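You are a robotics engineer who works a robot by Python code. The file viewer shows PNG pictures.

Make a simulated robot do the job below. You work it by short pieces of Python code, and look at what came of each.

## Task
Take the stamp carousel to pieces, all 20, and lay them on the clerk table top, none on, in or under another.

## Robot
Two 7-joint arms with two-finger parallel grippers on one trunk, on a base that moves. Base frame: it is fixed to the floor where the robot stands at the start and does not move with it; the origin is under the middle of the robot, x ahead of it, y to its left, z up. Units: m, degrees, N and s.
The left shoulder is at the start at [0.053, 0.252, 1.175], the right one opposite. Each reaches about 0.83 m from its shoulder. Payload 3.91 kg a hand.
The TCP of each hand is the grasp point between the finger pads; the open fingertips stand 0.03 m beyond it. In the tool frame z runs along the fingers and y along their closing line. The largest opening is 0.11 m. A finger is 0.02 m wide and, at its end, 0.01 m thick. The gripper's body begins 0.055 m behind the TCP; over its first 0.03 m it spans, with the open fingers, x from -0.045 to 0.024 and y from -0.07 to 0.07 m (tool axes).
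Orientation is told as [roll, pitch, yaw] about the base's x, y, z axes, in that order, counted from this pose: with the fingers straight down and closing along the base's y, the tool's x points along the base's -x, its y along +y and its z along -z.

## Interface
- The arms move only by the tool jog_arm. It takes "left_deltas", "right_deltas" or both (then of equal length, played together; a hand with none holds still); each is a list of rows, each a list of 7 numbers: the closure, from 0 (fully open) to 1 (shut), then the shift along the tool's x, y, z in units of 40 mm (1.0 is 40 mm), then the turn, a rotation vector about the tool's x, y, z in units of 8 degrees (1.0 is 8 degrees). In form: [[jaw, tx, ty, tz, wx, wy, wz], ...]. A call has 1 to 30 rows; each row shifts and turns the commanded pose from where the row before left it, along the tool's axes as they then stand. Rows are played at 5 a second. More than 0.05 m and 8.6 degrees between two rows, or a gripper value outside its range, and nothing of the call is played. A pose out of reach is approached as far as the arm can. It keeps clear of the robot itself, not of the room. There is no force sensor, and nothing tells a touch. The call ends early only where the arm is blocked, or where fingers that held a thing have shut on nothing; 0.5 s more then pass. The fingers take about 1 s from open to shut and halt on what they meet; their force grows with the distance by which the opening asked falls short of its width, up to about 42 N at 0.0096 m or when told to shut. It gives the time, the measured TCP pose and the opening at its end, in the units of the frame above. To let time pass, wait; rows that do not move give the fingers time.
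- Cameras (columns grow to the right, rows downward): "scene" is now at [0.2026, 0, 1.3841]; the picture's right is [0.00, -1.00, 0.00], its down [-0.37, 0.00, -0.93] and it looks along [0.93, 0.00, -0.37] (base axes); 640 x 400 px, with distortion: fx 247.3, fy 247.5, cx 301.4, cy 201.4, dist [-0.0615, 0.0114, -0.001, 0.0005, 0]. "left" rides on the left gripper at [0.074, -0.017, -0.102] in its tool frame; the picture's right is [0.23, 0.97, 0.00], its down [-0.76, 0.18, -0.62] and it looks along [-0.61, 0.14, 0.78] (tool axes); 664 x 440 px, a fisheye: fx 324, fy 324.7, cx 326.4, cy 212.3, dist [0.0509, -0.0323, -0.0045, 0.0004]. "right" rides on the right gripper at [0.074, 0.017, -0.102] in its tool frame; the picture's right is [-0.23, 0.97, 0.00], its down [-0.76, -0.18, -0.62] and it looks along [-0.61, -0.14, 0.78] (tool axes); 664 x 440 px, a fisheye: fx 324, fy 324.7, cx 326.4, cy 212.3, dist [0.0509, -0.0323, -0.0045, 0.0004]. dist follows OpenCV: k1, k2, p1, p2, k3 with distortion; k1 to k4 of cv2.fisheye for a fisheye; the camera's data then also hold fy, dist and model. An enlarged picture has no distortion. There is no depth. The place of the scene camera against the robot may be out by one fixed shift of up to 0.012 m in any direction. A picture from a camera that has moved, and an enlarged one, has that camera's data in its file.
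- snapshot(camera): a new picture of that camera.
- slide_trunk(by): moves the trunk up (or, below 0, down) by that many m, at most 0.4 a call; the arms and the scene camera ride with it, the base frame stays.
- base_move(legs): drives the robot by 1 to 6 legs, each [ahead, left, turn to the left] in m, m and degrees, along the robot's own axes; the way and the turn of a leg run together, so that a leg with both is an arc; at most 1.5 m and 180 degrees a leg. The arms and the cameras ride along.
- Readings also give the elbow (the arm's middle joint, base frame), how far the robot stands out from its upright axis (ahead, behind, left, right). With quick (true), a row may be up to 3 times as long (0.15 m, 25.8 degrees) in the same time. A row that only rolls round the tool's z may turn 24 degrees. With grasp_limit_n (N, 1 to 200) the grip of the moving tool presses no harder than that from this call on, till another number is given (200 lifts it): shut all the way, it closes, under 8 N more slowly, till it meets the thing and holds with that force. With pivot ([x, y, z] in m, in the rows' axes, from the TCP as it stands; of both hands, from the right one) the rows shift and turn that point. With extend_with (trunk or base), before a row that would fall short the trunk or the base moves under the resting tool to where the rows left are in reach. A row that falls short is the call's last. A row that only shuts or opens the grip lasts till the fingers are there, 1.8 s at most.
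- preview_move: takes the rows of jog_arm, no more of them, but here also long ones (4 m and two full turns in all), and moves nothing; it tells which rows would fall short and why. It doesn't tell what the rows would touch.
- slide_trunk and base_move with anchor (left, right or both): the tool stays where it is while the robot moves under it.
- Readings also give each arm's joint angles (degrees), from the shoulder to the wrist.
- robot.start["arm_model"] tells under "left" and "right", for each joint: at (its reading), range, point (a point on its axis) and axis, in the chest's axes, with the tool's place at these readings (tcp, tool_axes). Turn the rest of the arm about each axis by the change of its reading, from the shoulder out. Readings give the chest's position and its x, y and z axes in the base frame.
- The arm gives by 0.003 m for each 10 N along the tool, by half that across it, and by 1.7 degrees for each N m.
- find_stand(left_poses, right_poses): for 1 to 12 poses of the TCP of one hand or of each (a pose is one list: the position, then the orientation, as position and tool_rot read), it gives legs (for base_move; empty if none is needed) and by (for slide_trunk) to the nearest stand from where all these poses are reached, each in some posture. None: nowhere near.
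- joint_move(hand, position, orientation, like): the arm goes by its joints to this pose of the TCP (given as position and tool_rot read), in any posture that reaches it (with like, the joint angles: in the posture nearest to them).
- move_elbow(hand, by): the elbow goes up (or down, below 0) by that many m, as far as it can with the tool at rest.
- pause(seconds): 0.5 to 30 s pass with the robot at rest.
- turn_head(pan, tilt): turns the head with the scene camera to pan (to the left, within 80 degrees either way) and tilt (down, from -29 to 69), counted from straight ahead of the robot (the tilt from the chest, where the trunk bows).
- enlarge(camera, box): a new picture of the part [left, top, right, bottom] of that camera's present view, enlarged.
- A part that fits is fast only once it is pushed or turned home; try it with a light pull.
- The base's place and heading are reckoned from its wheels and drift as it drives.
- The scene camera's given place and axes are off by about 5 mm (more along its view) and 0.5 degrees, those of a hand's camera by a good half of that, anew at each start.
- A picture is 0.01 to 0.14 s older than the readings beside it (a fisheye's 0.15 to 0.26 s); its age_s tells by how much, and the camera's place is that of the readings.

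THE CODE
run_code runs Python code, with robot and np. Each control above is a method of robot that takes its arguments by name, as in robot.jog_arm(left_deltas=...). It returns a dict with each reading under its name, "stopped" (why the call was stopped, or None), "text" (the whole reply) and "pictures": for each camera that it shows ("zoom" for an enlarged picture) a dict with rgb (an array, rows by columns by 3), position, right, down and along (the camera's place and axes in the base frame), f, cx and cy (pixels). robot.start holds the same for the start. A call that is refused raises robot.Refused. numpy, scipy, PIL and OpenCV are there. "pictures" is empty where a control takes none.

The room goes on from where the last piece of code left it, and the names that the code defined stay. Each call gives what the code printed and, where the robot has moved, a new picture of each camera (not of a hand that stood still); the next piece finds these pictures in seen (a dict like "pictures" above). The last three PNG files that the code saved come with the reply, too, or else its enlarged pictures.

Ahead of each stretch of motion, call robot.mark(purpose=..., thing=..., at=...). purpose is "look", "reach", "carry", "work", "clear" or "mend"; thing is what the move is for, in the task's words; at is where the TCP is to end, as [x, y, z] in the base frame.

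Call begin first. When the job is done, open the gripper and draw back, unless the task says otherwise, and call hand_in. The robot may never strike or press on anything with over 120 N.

Request:
begin()

```text
The code runs in /workdir/runs/start0.
time: 0.0
left_position: [0.3538, 0.0942, 1.286]
left_tool_rot: [0.0, 0.0, 0.1]
left_grip_width: 0.1101
left_joint angles: [150.5, 27.1, -80.6, 101.0, 129.7, -107.0, 83.1]
left_elbow: [0.2983, 0.3783, 1.3659]
right_position: [0.2586, -0.1508, 1.2268]
right_tool_rot: [0.0, 0.0, 0.0]
right_grip_width: 0.11
right_joint angles: [127.8, 32.5, -51.0, 128.4, -47.2, 115.2, -69.4]
right_elbow: [0.3321, -0.4109, 1.2687]
trunk travel left (down, up): [-0.435, 0.08]
robot x, y, heading: [-0.0013, 0.0055, -0.1]
stands out: [0.409, 0.28, 0.443, 0.487]
chest position: [0.0345, 0.0003, 1.1824]
chest axes: [[0.9215, 0.0, -0.3883], [0.0, 1.0, 0.0], [0.3883, 0.0, 0.9215]]
head pan, tilt: [0.0, 21.6]
at 0 s; pictures: scene, right, left
```

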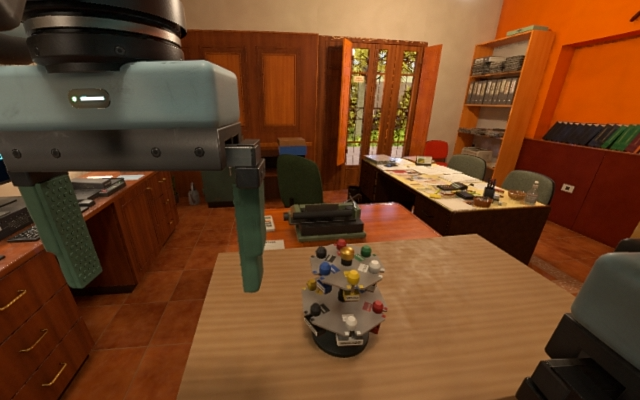

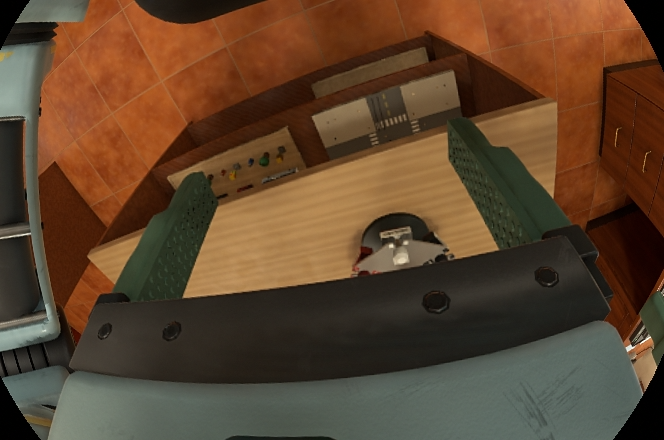

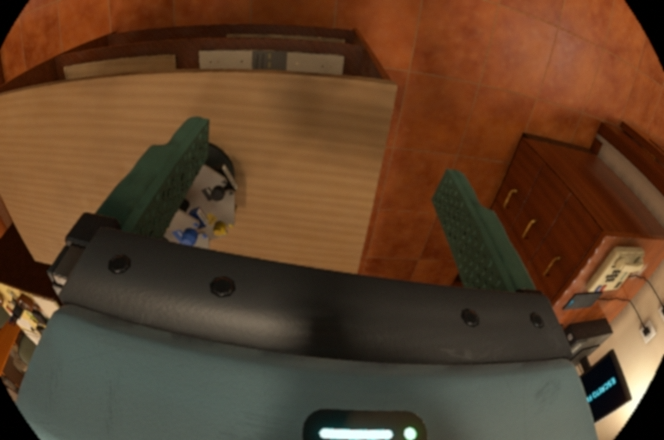

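```python
print(robot.start.keys())
print(robot.start['arm_model'])
r=robot.enlarge(camera='scene', box=[280,230,410,365])
print(r['text'])
for k,v in r['pictures'].items():
    print(k,{a:(b if a!='rgb' else b.shape) for a,b in v.items()})
for k,v in robot.start['pictures'].items():
    print(k,{a:(b if a!='rgb' else b.shape) for a,b in v.items()})
```

```text
dict_keys(['stopped', 'text', 'time', 'left_position', 'left_tool_rot', 'left_grip_width', 'left_joint angles', 'left_elbow', 'right_position', 'right_tool_rot', 'right_grip_width', 'right_joint angles', 'right_elbow', 'trunk travel left (down, up)', 'robot x, y, heading', 'stands out', 'chest position', 'chest axes', 'head pan, tilt', 'pictures', 'arm_model'])
{'left': {'at': [150.5, 27.11, -80.56, 101.01, 129.72, -106.97, 83.08], 'range': [[-66.0, 170.0], [-23.0, 147.0], [-147.0, 147.0], [2.0, 144.0], [-164.0, 164.0], [-115.0, 115.0], [-172.0, 172.0]], 'point': [[0.02, 0.182, 0.0], [0.02, 0.252, 0.0], [0.0638, 0.2975, 0.0774], [0.1682, 0.3773, 0.272], [0.1809, 0.2924, 0.3285], [0.1795, 0.0942, 0.3944], [0.2009, 0.0941, 0.3437]], 'axis': [[0.0, -1.0, 0.0], [-0.8704, 0.0, 0.4924], [-0.4383, -0.4556, -0.7748], [0.8954, -0.146, -0.4206], [0.0066, 0.9489, -0.3154], [-0.9146, -0.1217, -0.3855], [-0.3886, 0.0013, 0.9214]], 'slides': [False, False, False, False, False, False, False], 'tcp': [0.2534, 0.0939, 0.2193], 'tool_axes': [[-0.9214, -0.0013, -0.3886], [-0.0007, 1.0, -0.0017], [0.3886, -0.0013, -0.9214]]}, 'right': {'at': [127.76, 32.47, -51.02, 128.45, -47.23, 115.16, -69.44], 'range': [[-66.0, 170.0], [-23.0, 147.0], [-147.0, 147.0], [2.0, 144.0], [-164.0, 164.0], [-115.0, 115.0], [-172.0, 172.0]], 'point': [[0.02, -0.182, 0.0], [0.02, -0.252, 0.0], [0.0866, -0.3056, 0.0516], [0.2403, -0.411, 0.1945], [0.2099,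 -0.3281, 0.2471], [0.1142, -0.151, 0.3031], [0.1356, -0.151, 0.2525]], 'axis': [[0.0, -1.0, 0.0], [0.6124, 0.0, -0.7906], [0.667, -0.5369, 0.5166], [-0.743, -0.5307, 0.4077], [-0.458, 0.8475, 0.2684], [-0.8628, -0.3511, -0.3638], [0.3885, 0.0001, -0.9215]], 'slides': [False, False, False, False, False, False, False], 'tcp': [0.1881, -0.151, 0.1281], 'tool_axes': [[-0.9215, 0.0, -0.3885], [0.0, 1.0, 0.0001], [0.3885, 0.0001, -0.9215]]}}
2.81 times; it has an f, cx and cy of its own
zoom {'position': array([0.2026, 0.    , 1.3841]), 'right': array([ 0., -1.,  0.]), 'down': array([-0.3688,  0.    , -0.9295]), 'along': array([ 0.9295,  0.    , -0.3688]), 'f': 694.2, 'cx': 192.6, 'cy': -80.5, 'age_s': 0.025, 'rgb': (397, 640, 3)}
scene {'position': array([0.2026, 0.    , 1.3841]), 'right': array([ 0., -1.,  0.]), 'down': array([-0.3688,  0.    , -0.9295]), 'along': array([ 0.9295,  0.    , -0.3688]), 'f': 247.3, 'cx': 301.4, 'cy': 201.4, 'fy': 247.5, 'dist': array([-0.0615,  0.0114, -0.001 ,  0.0005,  0.    ]), 'model': 'radial', 'age_s': 0.025, 'rgb': (400, 640, 3)}
right {'position': array([ 0.1856, -0.1328,  1.3288]), 'right': array([2.265e-01, 9.740e-01, 2.000e-04]), 'down': array([ 0.7619, -0.1773,  0.6229]), 'along': array([ 0.6067, -0.141 , -0.7823]), 'f': 324.0, 'cx': 326.4, 'cy': 212.3, 'fy': 324.7, 'dist': array([ 0.0509, -0.0323, -0.0045,  0.0004]), 'model': 'fisheye', 'age_s': 0.227, 'rgb': (440, 664, 3)}
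left {'position': array([0.2793, 0.0769, 1.388 ]), 'right': array([-2.296e-01,  9.733e-01, -8.000e-04]), 'down': array([0.7616, 0.1801, 0.6225]), 'along': array([ 0.6061,  0.1423, -0.7825]), 'f': 324.0, 'cx': 326.4, 'cy': 212.3, 'fy': 324.7, 'dist': array([ 0.0509, -0.0323, -0.0045,  0.0004]), 'model': 'fisheye', 'age_s': 0.254, 'rgb': (440, 664, 3)}
at 0 s; pictures: 002_zoom.png
```

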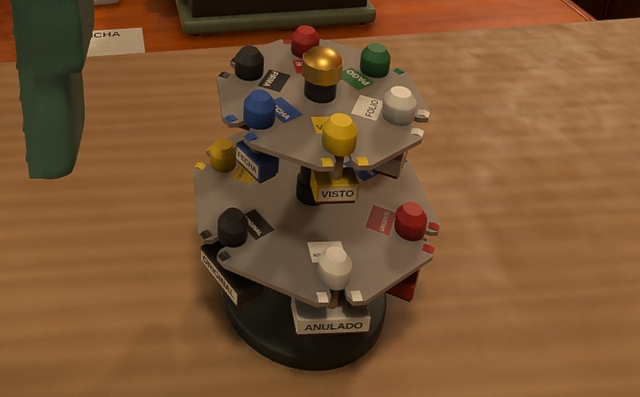

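```python
from PIL import Image
import cv2
def save(p,name,scale=1):
    im=Image.fromarray(np.asarray(p['rgb']).astype(np.uint8))
    if scale!=1: im=im.resize((int(im.width*scale),int(im.height*scale)),Image.LANCZOS)
    im.save(name)
def zoom(cam,box,name=None,scale=1.6):
    r=robot.enlarge(camera=cam, box=box)
    p=r['pictures']['zoom']
    if name: save(p,name,scale)
    print(r['text'], p['rgb'].shape, p['f'],p['cx'],p['cy'])
    return p
z1=zoom('scene',[305,235,390,290],'a1.png',2)
z2=zoom('scene',[300,270,392,327],'a2.png',2)
z3=zoom('scene',[300,303,392,360],'a3.png',2)
```

```text
7.04 times; it has an f, cx and cy of its own (397, 640, 3) 1741.4 -9.8 -237.1
6.64 times; it has an f, cx and cy of its own (397, 640, 3) 1641.2 16.9 -457.4
6.47 times; it has an f, cx and cy of its own (397, 640, 3) 1598.9 22.0 -663.9
at 0 s; pictures: a1.png, a2.png, a3.png
```

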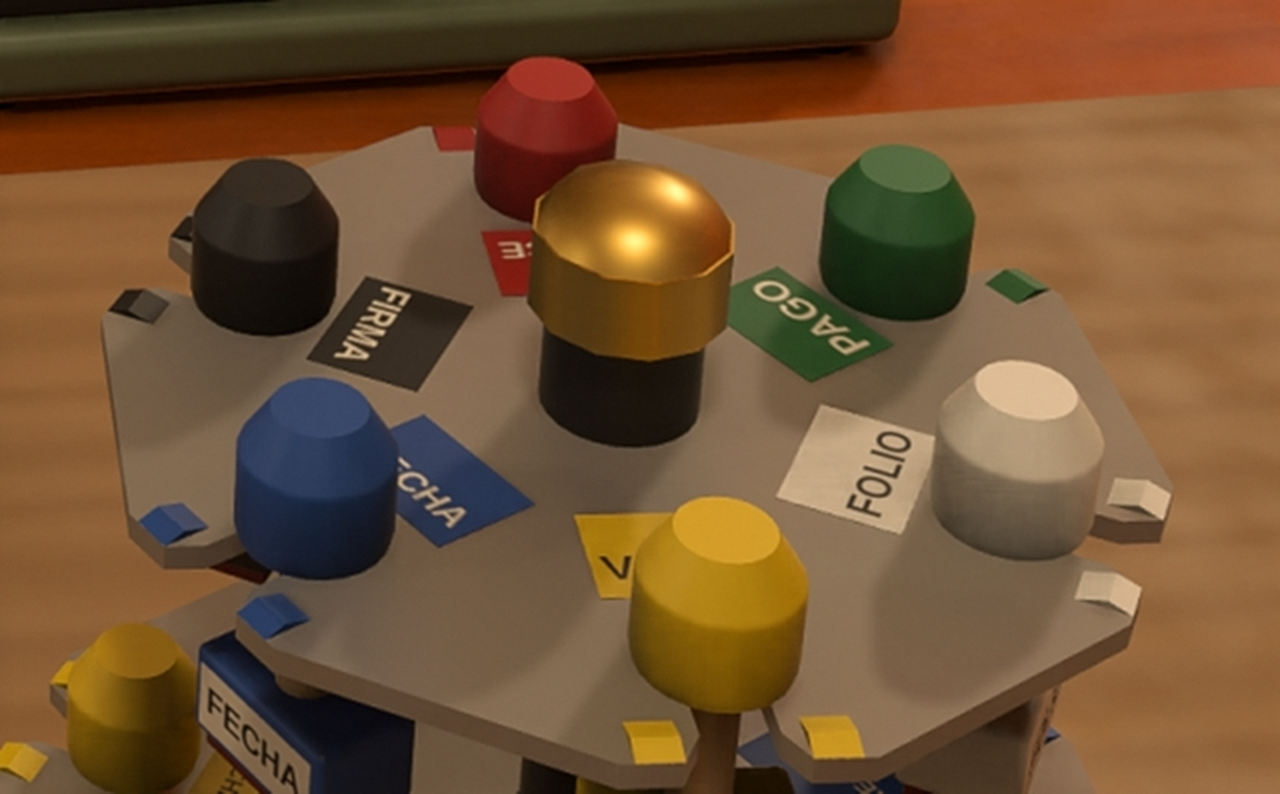

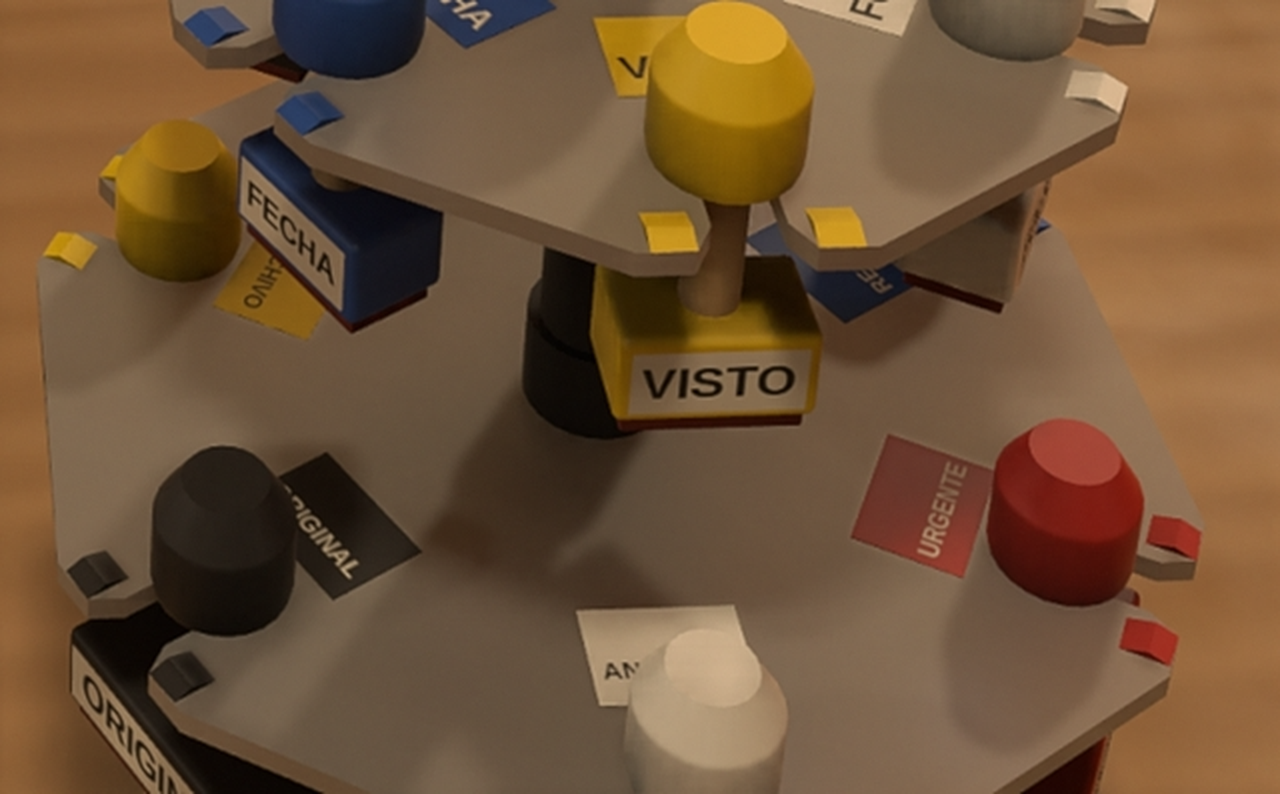

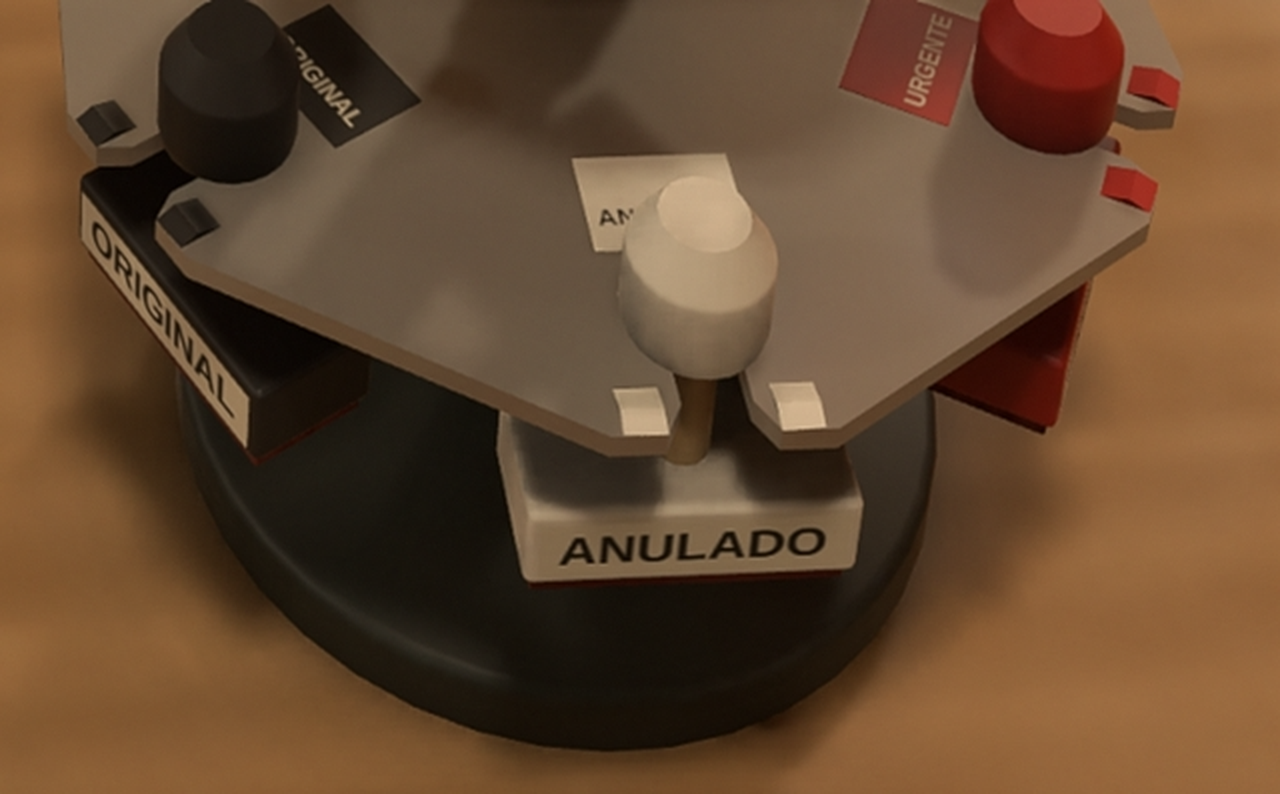

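```python
zr=zoom('right',[335,195,470,285],'a1.png',2)
zl=zoom('left',[130,135,290,255],'a2.png',2)
for p in (zr,zl): print({a:(b if a!='rgb' else b.shape) for a,b in p.items()})
save(robot.start['pictures']['scene'],'a3.png',2)
```

```text
4.54 times; it has an f, cx and cy of its own (664, 664, 3) 1471.5 -39.0 196.1
3.52 times; it has an f, cx and cy of its own (664, 664, 3) 1140.6 792.8 402.7
{'position': array([ 0.1856, -0.1328,  1.3288]), 'right': array([2.265e-01, 9.740e-01, 2.000e-04]), 'down': array([ 0.7619, -0.1773,  0.6229]), 'along': array([ 0.6067, -0.141 , -0.7823]), 'f': 1471.5, 'cx': -39.0, 'cy': 196.1, 'age_s': 0.227, 'rgb': (664, 664, 3)}
{'position': array([0.2793, 0.0769, 1.388 ]), 'right': array([-2.296e-01,  9.733e-01, -8.000e-04]), 'down': array([0.7616, 0.1801, 0.6225]), 'along': array([ 0.6061,  0.1423, -0.7825]), 'f': 1140.6, 'cx': 792.8, 'cy': 402.7, 'age_s': 0.254, 'rgb': (664, 664, 3)}
at 0 s; pictures: a1.png, a2.png, a3.png
```

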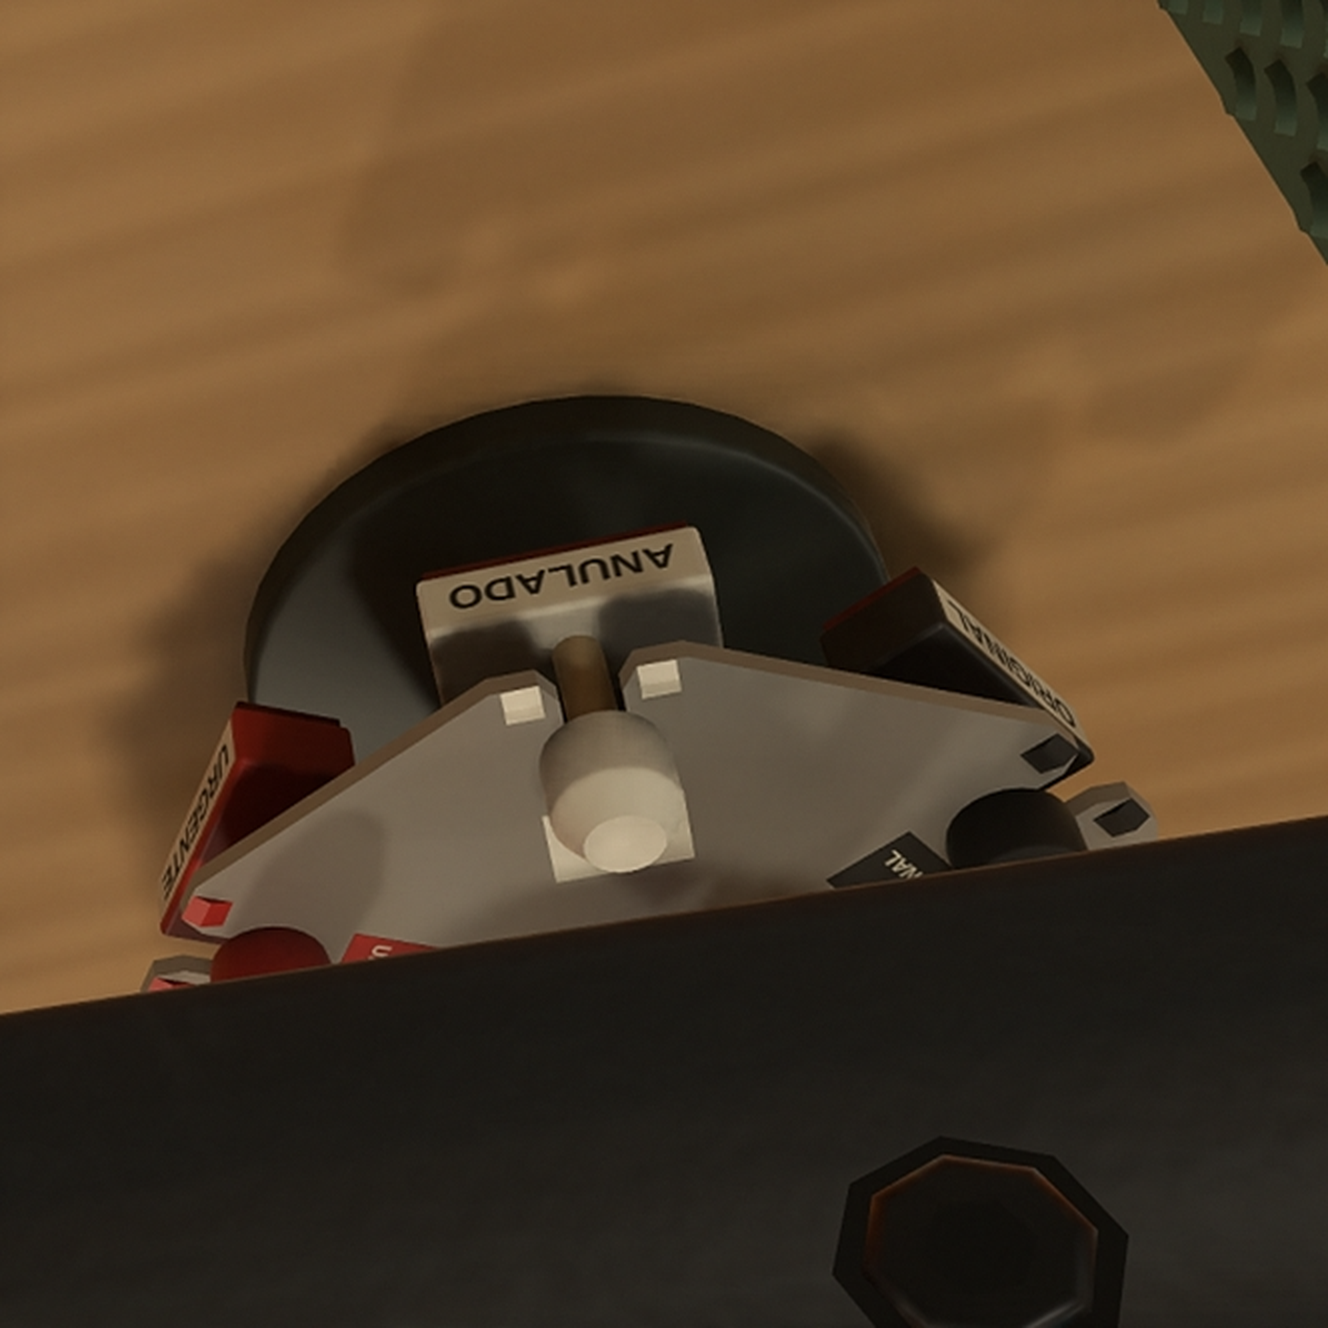

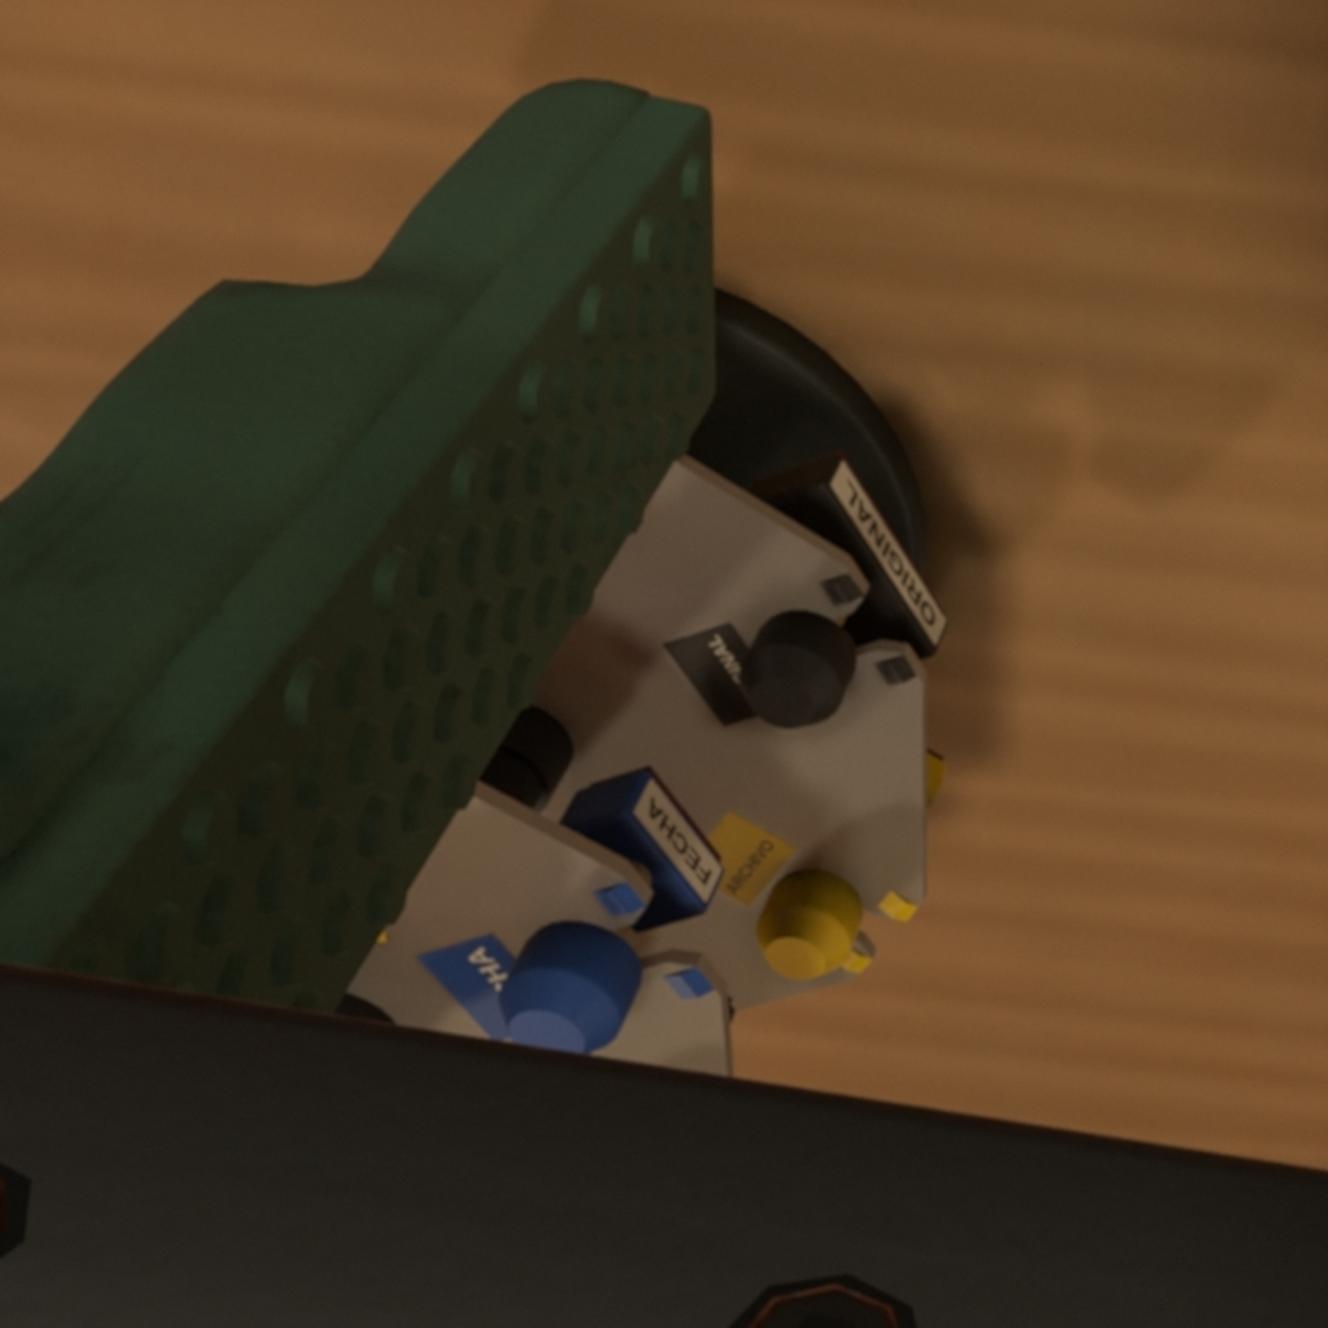

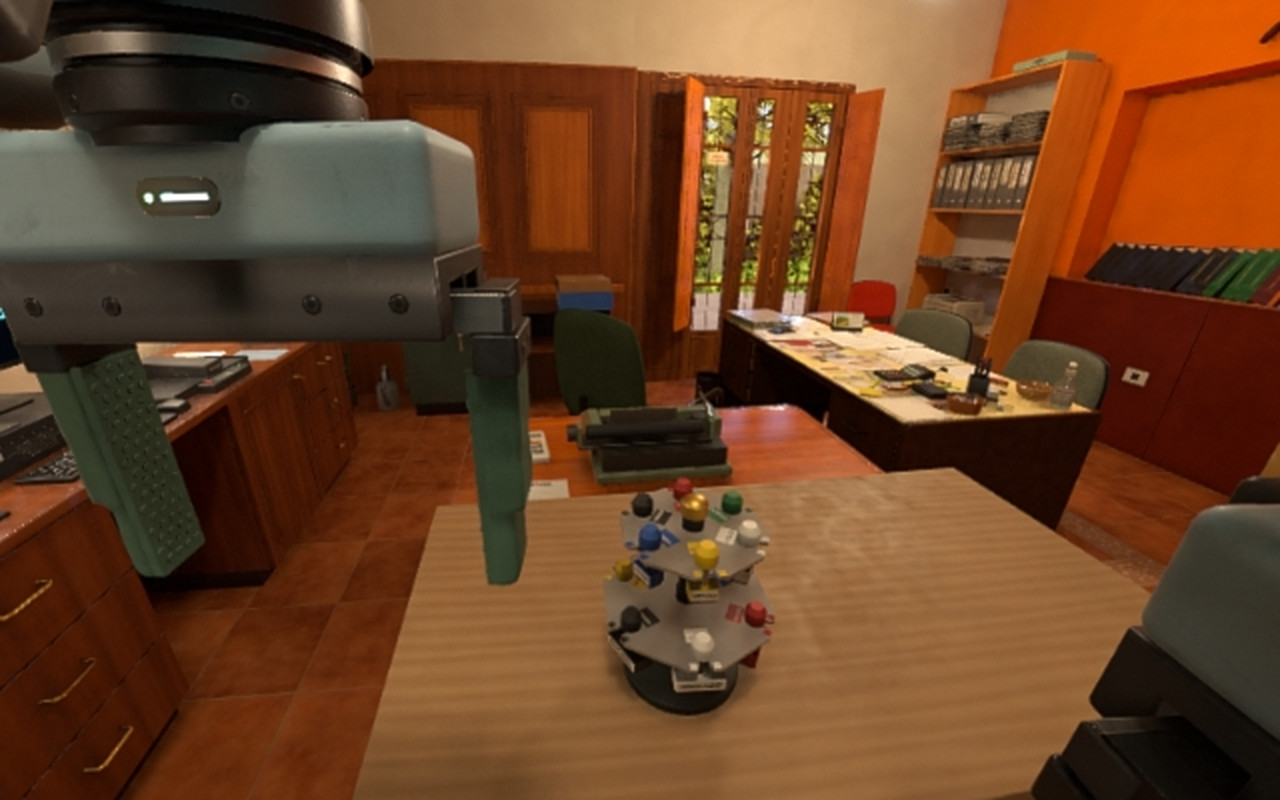

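```python
from scipy.spatial.transform import Rotation as Rot
from scipy.optimize import least_squares
np.set_printoptions(precision=4,suppress=True,linewidth=160)
def ray(p,u,v,s=1):
    # u,v in picture scaled by s
    u=(u+0.5)/s-0.5; v=(v+0.5)/s-0.5
    f=p['f']; fy=p.get('fy',f)
    K=np.array([[f,0,p['cx']],[0,fy,p['cy']],[0,0,1.]])
    m=p.get('model')
    pt=np.array([[[u,v]]],float)
    if m=='fisheye': x,y=cv2.fisheye.undistortPoints(pt,K,np.array(p['dist'],float))[0,0]
    elif m: x,y=cv2.undistortPointsIter(pt,K,np.array(p['dist'],float),None,None,(3,100,1e-10))[0,0]
    else: x,y=(u-p['cx'])/f,(v-p['cy'])/fy
    d=np.array(p['right'])*x+np.array(p['down'])*y+np.array(p['along'])
    return np.array(p['position'],float),d/np.linalg.norm(d)
def proj(p,P,s=1):
    P=np.atleast_2d(np.array(P,float))-np.array(p['position'])
    C=np.stack([P@np.array(p['right']),P@np.array(p['down']),P@np.array(p['along'])],1)
    f=p['f']; fy=p.get('fy',f)
    K=np.array([[f,0,p['cx']],[0,fy,p['cy']],[0,0,1.]])
    m=p.get('model')
    if m=='fisheye': uv=cv2.fisheye.projectPoints(C[None],np.zeros(3),np.zeros(3),K,np.array(p['dist'],float))[0][0]
    elif m: uv=cv2.projectPoints(C,np.zeros(3),np.zeros(3),K,np.array(p['dist'],float))[0][:,0]
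    else: uv=np.stack([C[:,0]/C[:,2]*f+p['cx'],C[:,1]/C[:,2]*fy+p['cy']],1)
    return (uv+0.5)*s-0.5
def tri(rays):
    A=np.zeros((3,3));b=np.zeros(3)
    for o,d in rays:
        M=np.eye(3)-np.outer(d,d);A+=M;b+=M@o
    P=np.linalg.solve(A,b)
    return P,[round(float(np.linalg.norm(np.cross(P-o,d)))*1000,1) for o,d in rays]
def onz(p,u,v,z,s=1):
    o,d=ray(p,u,v,s); return o+d*(z-o[2])/d[2]
S0=robot.start['pictures']
F={'wbL':[(z3,640,411),(zr,660,678)],'wbR':[(z3,797,405),(zr,522,705)],
'kbN':[(z3,188,220),(zr,1049,755),(zl,843,589)],'kbF':[(z3,104,121),(zr,1122,816),(zl,897,669)],
'kbN_h':[(zr,1049,755),(zl,843,589)],'kbF_h':[(zr,1122,816),(zl,897,669)],
'bbN':[(z1,273,615),(zl,620,899)],'bbF':[(z1,173,523),(zl,689,982)],
'wtop':[(z3,705,214),(zr,626,843)],'ytop':[(z2,178,146),(zl,796,958)],'btop':[(z1,314,408),(zl,547,1032)],
'rbN':[(z3,1130,188),(zr,207,911)]}
for k,v in F.items(): print(k,*tri([ray(p,u,w,2) for p,u,w in v]))
print('corner',*tri([ray(S0['left'],397,85),ray(S0['right'],556,101)]))
c1=zoom('left',[365,55,425,115],'a1.png',1)
c2=zoom('right',[525,70,585,130],'a2.png',1)
```

```text
wbL [ 0.5512 -0.0894  0.9686] [1.7, 1.7]
wbR [ 0.5516 -0.1128  0.9693] [1.7, 1.7]
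kbN [ 0.591  -0.0227  0.9614] [0.7, 3.3, 3.2]
kbF [ 0.6106 -0.0097  0.9613] [0.3, 3.0, 3.2]
kbN_h [ 0.5913 -0.0224  0.9614] [3.3, 3.3]
kbF_h [ 0.6106 -0.0096  0.9612] [3.1, 3.1]
bbN [ 0.6034 -0.04    1.0569] [2.5, 2.5]
bbF [ 0.6201 -0.0265  1.0597] [2.7, 2.7]
wtop [ 0.5671 -0.1004  0.99  ] [1.4, 1.4]
ytop [ 0.6831 -0.0245  0.9848] [2.5, 2.5]
btop [ 0.6172 -0.046   1.0816] [2.9, 2.9]
rbN [ 0.5882 -0.1736  0.9723] [1.2, 1.2]
corner [0.4018 0.2257 0.8548] [2.1, 2.1]
7.65 times; it has an f, cx and cy of its own (664, 664, 3) 2477.0 -237.5 1378.8
5.32 times; it has an f, cx and cy of its own (664, 664, 3) 1724.1 -1219.6 1100.6
at 0 s; pictures: a1.png, a2.png
```

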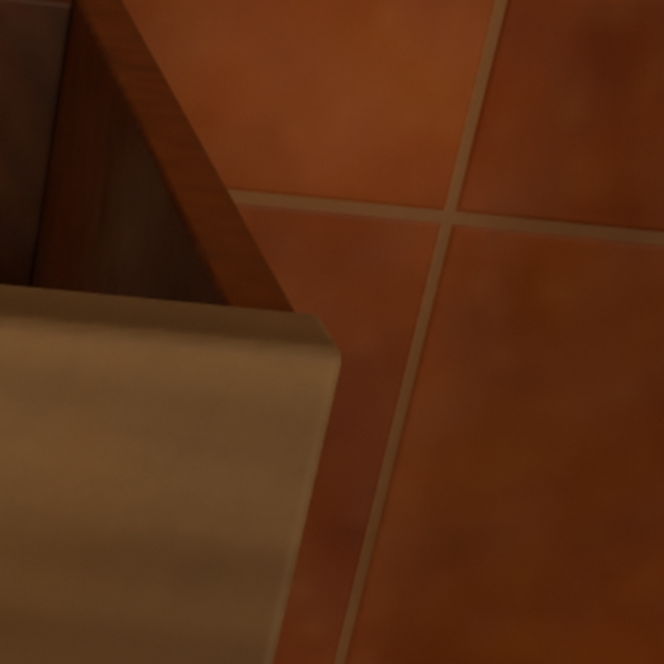

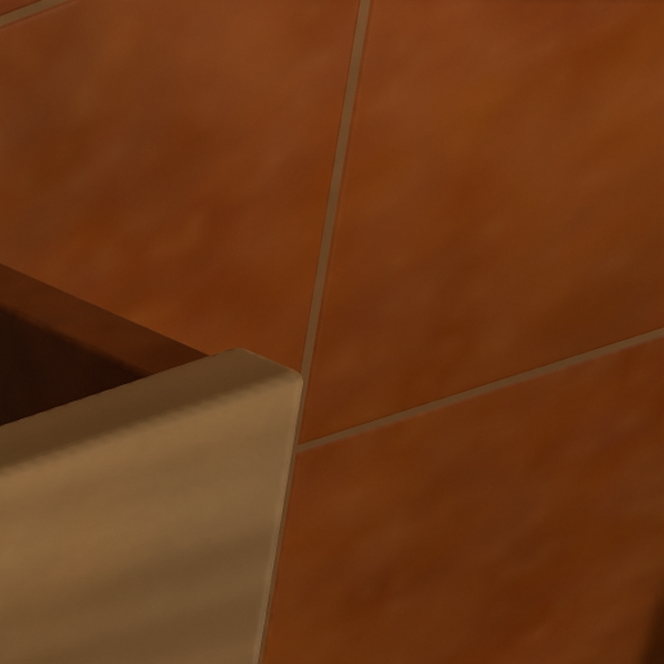

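```python
print(tri([ray(c1,339,355),ray(c2,301,376)]))
zt=0.855
for n,p,u,v in [('FL',S0['scene'],218,253),('FR',S0['scene'],476,234),('Lnear',S0['scene'],178,399),('Rmid',S0['scene'],574,295),('NR',S0['right'],88,254),('NL',S0['right'],556,101),('NL',S0['left'],397,85),('Nmid',S0['right'],330,166)]:
    print(n,onz(p,u,v,zt))
for n,u,v in [('red',548,78),('green',897,168),('white',1026,390),('yellow',726,529),('blue',314,408),('black',265,182)]:
    print(n,onz(z1,u,v,1.0816,2))
print('hub',onz(z1,620,442,1.057,2),onz(z1,540,385,1.057,2),onz(z1,700,395,1.057,2))
for u,v in [(612,750),(250,590),(870,635),(440,718),(770,715)]: print(onz(z3,u,v,zt,2))
```

```text
(array([0.4029, 0.2261, 0.8574]), [2.5, 2.5])
FL [1.0006 0.3193 0.855 ]
FR [ 1.1414 -0.7767  0.855 ]
Lnear [0.4866 0.2419 0.855 ]
Rmid [ 0.7542 -0.8365  0.855 ]
NR [ 0.5473 -0.8474  0.855 ]
NL [0.4037 0.2248 0.855 ]
NL [0.3999 0.2266 0.855 ]
Nmid [ 0.4574 -0.1897  0.855 ]
red [ 0.7132 -0.0954  1.0816]
green [ 0.6852 -0.1473  1.0816]
white [ 0.6256 -0.1515  1.0816]
yellow [ 0.5939 -0.1017  1.0816]
blue [ 0.6213 -0.0479  1.0816]
black [ 0.681  -0.0454  1.0816]
hub [ 0.6467 -0.0979  1.057 ] [ 0.6613 -0.0878  1.057 ] [ 0.6587 -0.1124  1.057 ]
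[ 0.5779 -0.0965  0.855 ]
[ 0.6073 -0.0367  0.855 ]
[ 0.5988 -0.1454  0.855 ]
[ 0.5836 -0.0679  0.855 ]
[ 0.5841 -0.1247  0.855 ]
at 0 s; pictures: none, as the robot has not moved
```

```python
r=robot.find_stand(right_poses=[[0.79,-0.095,0.995,0,0,0],[0.76,-0.095,1.095,0,0,0],[0.653,-0.098,1.2,0,0,0],[0.52,-0.1,0.995,0,0,0],[0.653,-0.098,0.89,0,0,0],[0.75,-0.5,0.89,0,0,0]])
print(r['text'])
r=robot.find_stand(left_poses=[[0.72,0.02,0.995,0,0,0],[0.653,-0.098,1.1,0,0,0],[0.653,-0.098,0.89,0,0,0],[0.75,0.2,0.89,0,0,0]])
print(r['text'])
for z in (0.1,0.2,0.3,0.4): print(z,onz(S0['right'],190,23,z),onz(S0['right'],150,14,z),onz(S0['right'],280,2,z))
b=zoom('right',[100,0,330,150],'a1.png',1)
```

```text
legs: [[0.15, -0.075, 0.0], [0.0, 0.0, 30.0]]
by: 0.0
legs: [[0.15, -0.075, 0.0], [0.0, 0.0, -15.0]]
by: 0.0
0.1 [ 0.1506 -0.6444  0.1   ] [ 0.0503 -0.7895  0.1   ] [ 0.1856 -0.2997  0.1   ]
0.2 [ 0.1535 -0.6028  0.2   ] [ 0.0613 -0.7361  0.2   ] [ 0.1856 -0.2861  0.2   ]
0.3 [ 0.1563 -0.5612  0.3   ] [ 0.0723 -0.6826  0.3   ] [ 0.1856 -0.2725  0.3   ]
0.4 [ 0.1592 -0.5195  0.4   ] [ 0.0833 -0.6292  0.4   ] [ 0.1856 -0.2589  0.4   ]
2.02 times; it has an f, cx and cy of its own (664, 664, 3) 654.2 655.3 701.8
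at 0 s; pictures: scene, a1.png
```

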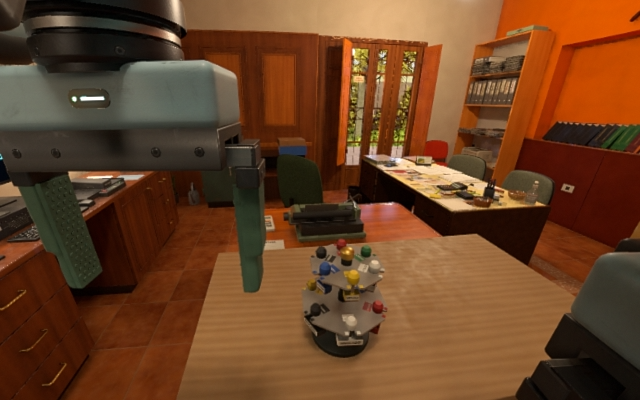

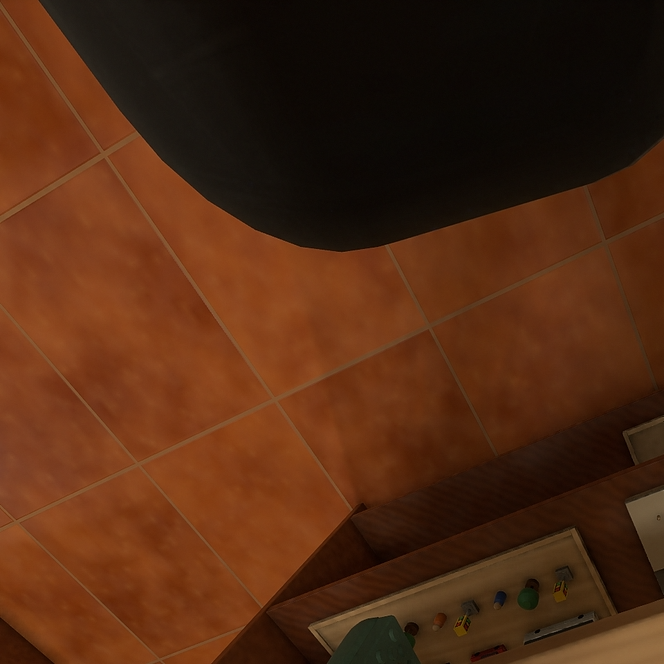

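```python
AM=robot.start['arm_model']
R0=np.diag([-1.,1,-1])
def rpy2R(rpy): return Rot.from_euler('xyz',rpy,degrees=True).as_matrix()@R0
def R2rpy(R): return Rot.from_matrix(R@R0.T).as_euler('xyz',degrees=True)
def rodr(a,t):
    K=np.array([[0,-a[2],a[1]],[a[2],0,-a[0]],[-a[1],a[0],0]])
    return np.eye(3)+np.sin(t)*K+(1-np.cos(t))*K@K
_M={h:dict(at=np.array(AM[h]['at']),pt=np.array(AM[h]['point']),ax=np.array([np.array(a)/np.linalg.norm(a) for a in AM[h]['axis']]),tcp=np.array(AM[h]['tcp']),ta=np.array(AM[h]['tool_axes']).T,rg=np.array(AM[h]['range'])) for h in AM}
def fk(h,q,chest,full=False):
    m=_M[h];cp,cR=chest
    R=cR.copy();t=cp.copy();pts=[];axs=[]
    for i in range(7):
        pts.append(R@m['pt'][i]+t);axs.append(R@m['ax'][i])
        Ri=rodr(m['ax'][i],np.radians(q[i]-m['at'][i]))
        t=t+R@(m['pt'][i]-Ri@m['pt'][i]);R=R@Ri
    P=R@m['tcp']+t;RT=R@m['ta']
    return (P,RT,np.array(pts),np.array(axs)) if full else (P,RT)
def chest_of(r): return np.array(r['chest position'],float),np.array(r['chest axes'],float).T
ch0=chest_of(robot.start)
for h in ('left','right'):
    P,R,pts,axs=fk(h,robot.start[h+'_joint angles'],ch0,True);print(P,R2rpy(R));print(pts);print(axs)
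    print(np.linalg.norm(pts[3]-pts[1]),np.linalg.norm(pts[5]-pts[3]),np.linalg.norm(P-pts[5]))
def ik(h,P,R,chest,q0,it=100,margin=3):
    m=_M[h];q=np.array(q0,float);lo=m['rg'][:,0]+margin;hi=m['rg'][:,1]-margin
    for k in range(it):
        p,r,pts,axs=fk(h,q,chest,True)
        e=np.r_[P-p,0.3*Rot.from_matrix(R@r.T).as_rotvec()]
        if np.linalg.norm(e)<2e-4: break
        J=np.vstack([np.cross(axs,p-pts).T,0.3*axs.T])
        dq=J.T@np.linalg.solve(J@J.T+1e-4*np.eye(6),e)
        blk=((q<=lo+1e-6)&(dq<0))|((q>=hi-1e-6)&(dq>0))
        if blk.any():
            J[:,blk]=0;dq=J.T@np.linalg.solve(J@J.T+1e-4*np.eye(6),e)
        dq=np.degrees(dq);mx=np.abs(dq).max()
        if mx>10:dq*=10/mx
        q=np.clip(q+dq,lo,hi)
    return q,np.linalg.norm(e)
print('shelf foot',onz(S0['right'],427,32,0),onz(S0['right'],188,122,0),onz(S0['left'],355,29,0))
for u in (300,350,400,450,500): print(onz(S0['right'],u,0,0.0),onz(S0['right'],u,0,0.3))
for u in (150,200,250,300,350,400): print(onz(S0['left'],u,0,0.0),onz(S0['left'],u,0,0.3))
```

```text
[0.3533 0.0943 1.2859] [-0.0146 -0.0137  0.1217]
[[0.0529 0.1823 1.1746]
 [0.0529 0.2523 1.1746]
 [0.1234 0.2978 1.229 ]
 [0.2951 0.3775 1.3677]
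 [0.3288 0.2926 1.4148]
 [0.3532 0.0944 1.476 ]
 [0.3533 0.0944 1.421 ]]
[[ 0.     -1.      0.    ]
 [-0.6109  0.      0.7917]
 [-0.7048 -0.4554 -0.5438]
 [ 0.6616 -0.1454 -0.7356]
 [-0.1168  0.949  -0.2927]
 [-0.9925 -0.1222 -0.0002]
 [-0.0002  0.0003  1.    ]]
0.3341279551771976 0.3086326957954797 0.19005028718037975
[ 0.2577 -0.1509  1.2278] [ 0.0089 -0.0234 -0.0862]
[[ 0.0529 -0.1817  1.1746]
 [ 0.0529 -0.2517  1.1746]
 [ 0.1343 -0.3053  1.1964]
 [ 0.3313 -0.4109  1.2685]
 [ 0.3238 -0.328   1.3288]
 [ 0.2575 -0.1509  1.4177]
 [ 0.2576 -0.1509  1.3628]]
[[ 0.     -1.      0.    ]
 [ 0.258   0.     -0.9661]
 [ 0.8148 -0.5373  0.2175]
 [-0.5272 -0.5308  0.6635]
 [-0.3171  0.8474  0.4258]
 [-0.9366 -0.3504 -0.0004]
 [ 0.0004  0.0002 -1.    ]]
0.3341228623001248 0.30869642273143133 0.18995792637443476
shelf foot [0.4172 0.2236 0.    ] [ 0.559  -0.8699  0.    ] [0.4067 0.2248 0.    ]
[ 0.1983 -0.2379  0.    ] [ 0.1955 -0.2141  0.3   ]
[ 0.2414 -0.0542  0.    ] [ 0.2288 -0.0719  0.3   ]
[0.2738 0.1351 0.    ] [0.2539 0.0746 0.3   ]
[ 0.296   0.3371 -0.    ] [0.2711 0.231  0.3   ]
[0.3066 0.5617 0.    ] [0.2793 0.4049 0.3   ]
[ 0.4079 -0.6636 -0.    ] [ 0.3801 -0.5035  0.3   ]
[ 0.3968 -0.4271  0.    ] [ 0.3714 -0.3182  0.3   ]
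[ 0.3736 -0.2151  0.    ] [ 0.3532 -0.152   0.3   ]
[ 0.3397 -0.0169  0.    ] [0.3266 0.0034 0.3   ]
[0.2947 0.175  0.    ] [0.2914 0.1538 0.3   ]
[0.2373 0.3671 0.    ] [0.2464 0.3044 0.3   ]
at 0 s; pictures: none, as the robot has not moved
```

```python
robot.mark(purpose='look',thing='stamp carousel and clerk table',at=[0.2586,-0.1508,1.2268])
r=robot.turn_head(pan=0,tilt=55)
print(r['text'])
LAST=r
```

```text
time: 1.0
left_position: [0.3538, 0.0942, 1.2861]
left_tool_rot: [0.0, 0.0, 0.1]
left_grip_width: 0.1101
left_joint angles: [150.5, 27.1, -80.6, 101.0, 129.7, -107.0, 83.1]
left_elbow: [0.2983, 0.3783, 1.3659]
right_position: [0.2587, -0.1508, 1.2268]
right_tool_rot: [0.0, 0.0, 0.0]
right_grip_width: 0.11
right_joint angles: [127.8, 32.5, -51.0, 128.5, -47.2, 115.2, -69.4]
right_elbow: [0.3321, -0.4109, 1.2687]
trunk travel left (down, up): [-0.435, 0.08]
robot x, y, heading: [-0.0013, 0.0055, -0.1]
stands out: [0.409, 0.28, 0.443, 0.487]
chest position: [0.0345, 0.0003, 1.1824]
chest axes: [[0.9215, 0.0, -0.3883], [0.0, 1.0, 0.0], [0.3883, 0.0, 0.9215]]
head pan, tilt: [0.0, 21.6]
cut short: leg 1
at 1 s; pictures: scene
```

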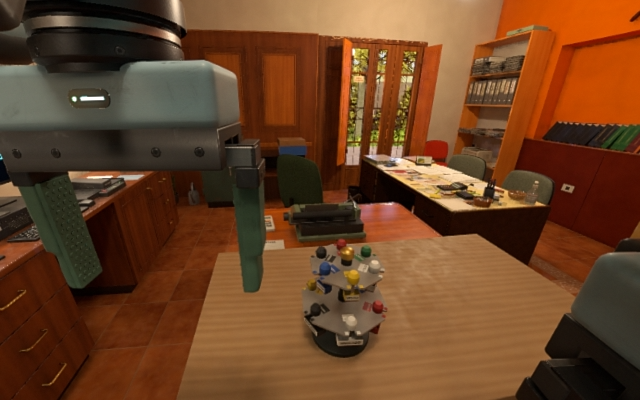

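```python
print({k:v for k,v in LAST.items() if k not in('text','pictures')})
print([m for m in dir(robot) if not m.startswith('_')])
r=robot.preview_move(right_deltas=[[0,-5,0,2,0,0,0]])
print(r)
```

```text
{'stopped': None, 'time': 1.0, 'left_position': [0.3538, 0.0942, 1.2861], 'left_tool_rot': [0.0, 0.0, 0.1], 'left_grip_width': 0.1101, 'left_joint angles': [150.5, 27.1, -80.6, 101.0, 129.7, -107.0, 83.1], 'left_elbow': [0.2983, 0.3783, 1.3659], 'right_position': [0.2587, -0.1508, 1.2268], 'right_tool_rot': [0.0, 0.0, 0.0], 'right_grip_width': 0.11, 'right_joint angles': [127.8, 32.5, -51.0, 128.5, -47.2, 115.2, -69.4], 'right_elbow': [0.3321, -0.4109, 1.2687], 'trunk travel left (down, up)': [-0.435, 0.08], 'robot x, y, heading': [-0.0013, 0.0055, -0.1], 'stands out': [0.409, 0.28, 0.443, 0.487], 'chest position': [0.0345, 0.0003, 1.1824], 'chest axes': [[0.9215, 0.0, -0.3883], [0.0, 1.0, 0.0], [0.3883, 0.0, 0.9215]], 'head pan, tilt': [0.0, 21.6], 'cut short': 'leg 1'}
['Refused', 'start']
{'stopped': None, 'text': 'every row is in reach', 'every row is in reach': '', 'pictures': {}}
at 1 s; pictures: scene
```

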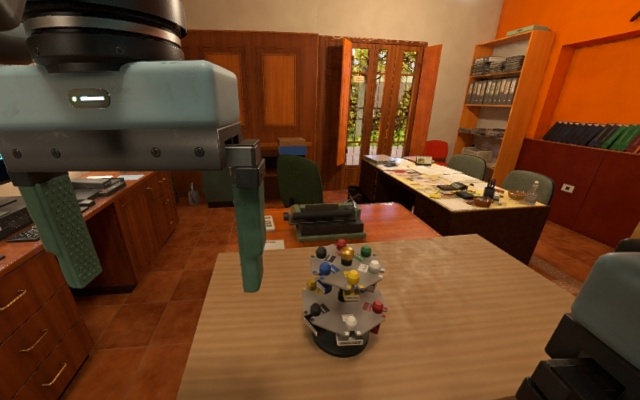

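```python
b=zoom('right',[250,0,500,110],'a1.png',1.3)
print(b['f'],b['cx'],b['cy'])
for u in (0,200,400,660): print(onz(b,u,0,0.0),onz(b,u,0,0.3))
```

```text
2.11 times; it has an f, cx and cy of its own (664, 664, 3) 684.9 189.2 733.3
684.9 189.2 733.3
[-0.0635 -0.3347  0.    ] [-0.0072 -0.2891  0.3   ]
[-0.0028 -0.0739  0.    ] [ 0.0397 -0.0872  0.3   ]
[0.0579 0.1869 0.    ] [0.0867 0.1147 0.3   ]
[0.1367 0.5259 0.    ] [0.1478 0.3772 0.3   ]
at 1 s; pictures: a1.png
```

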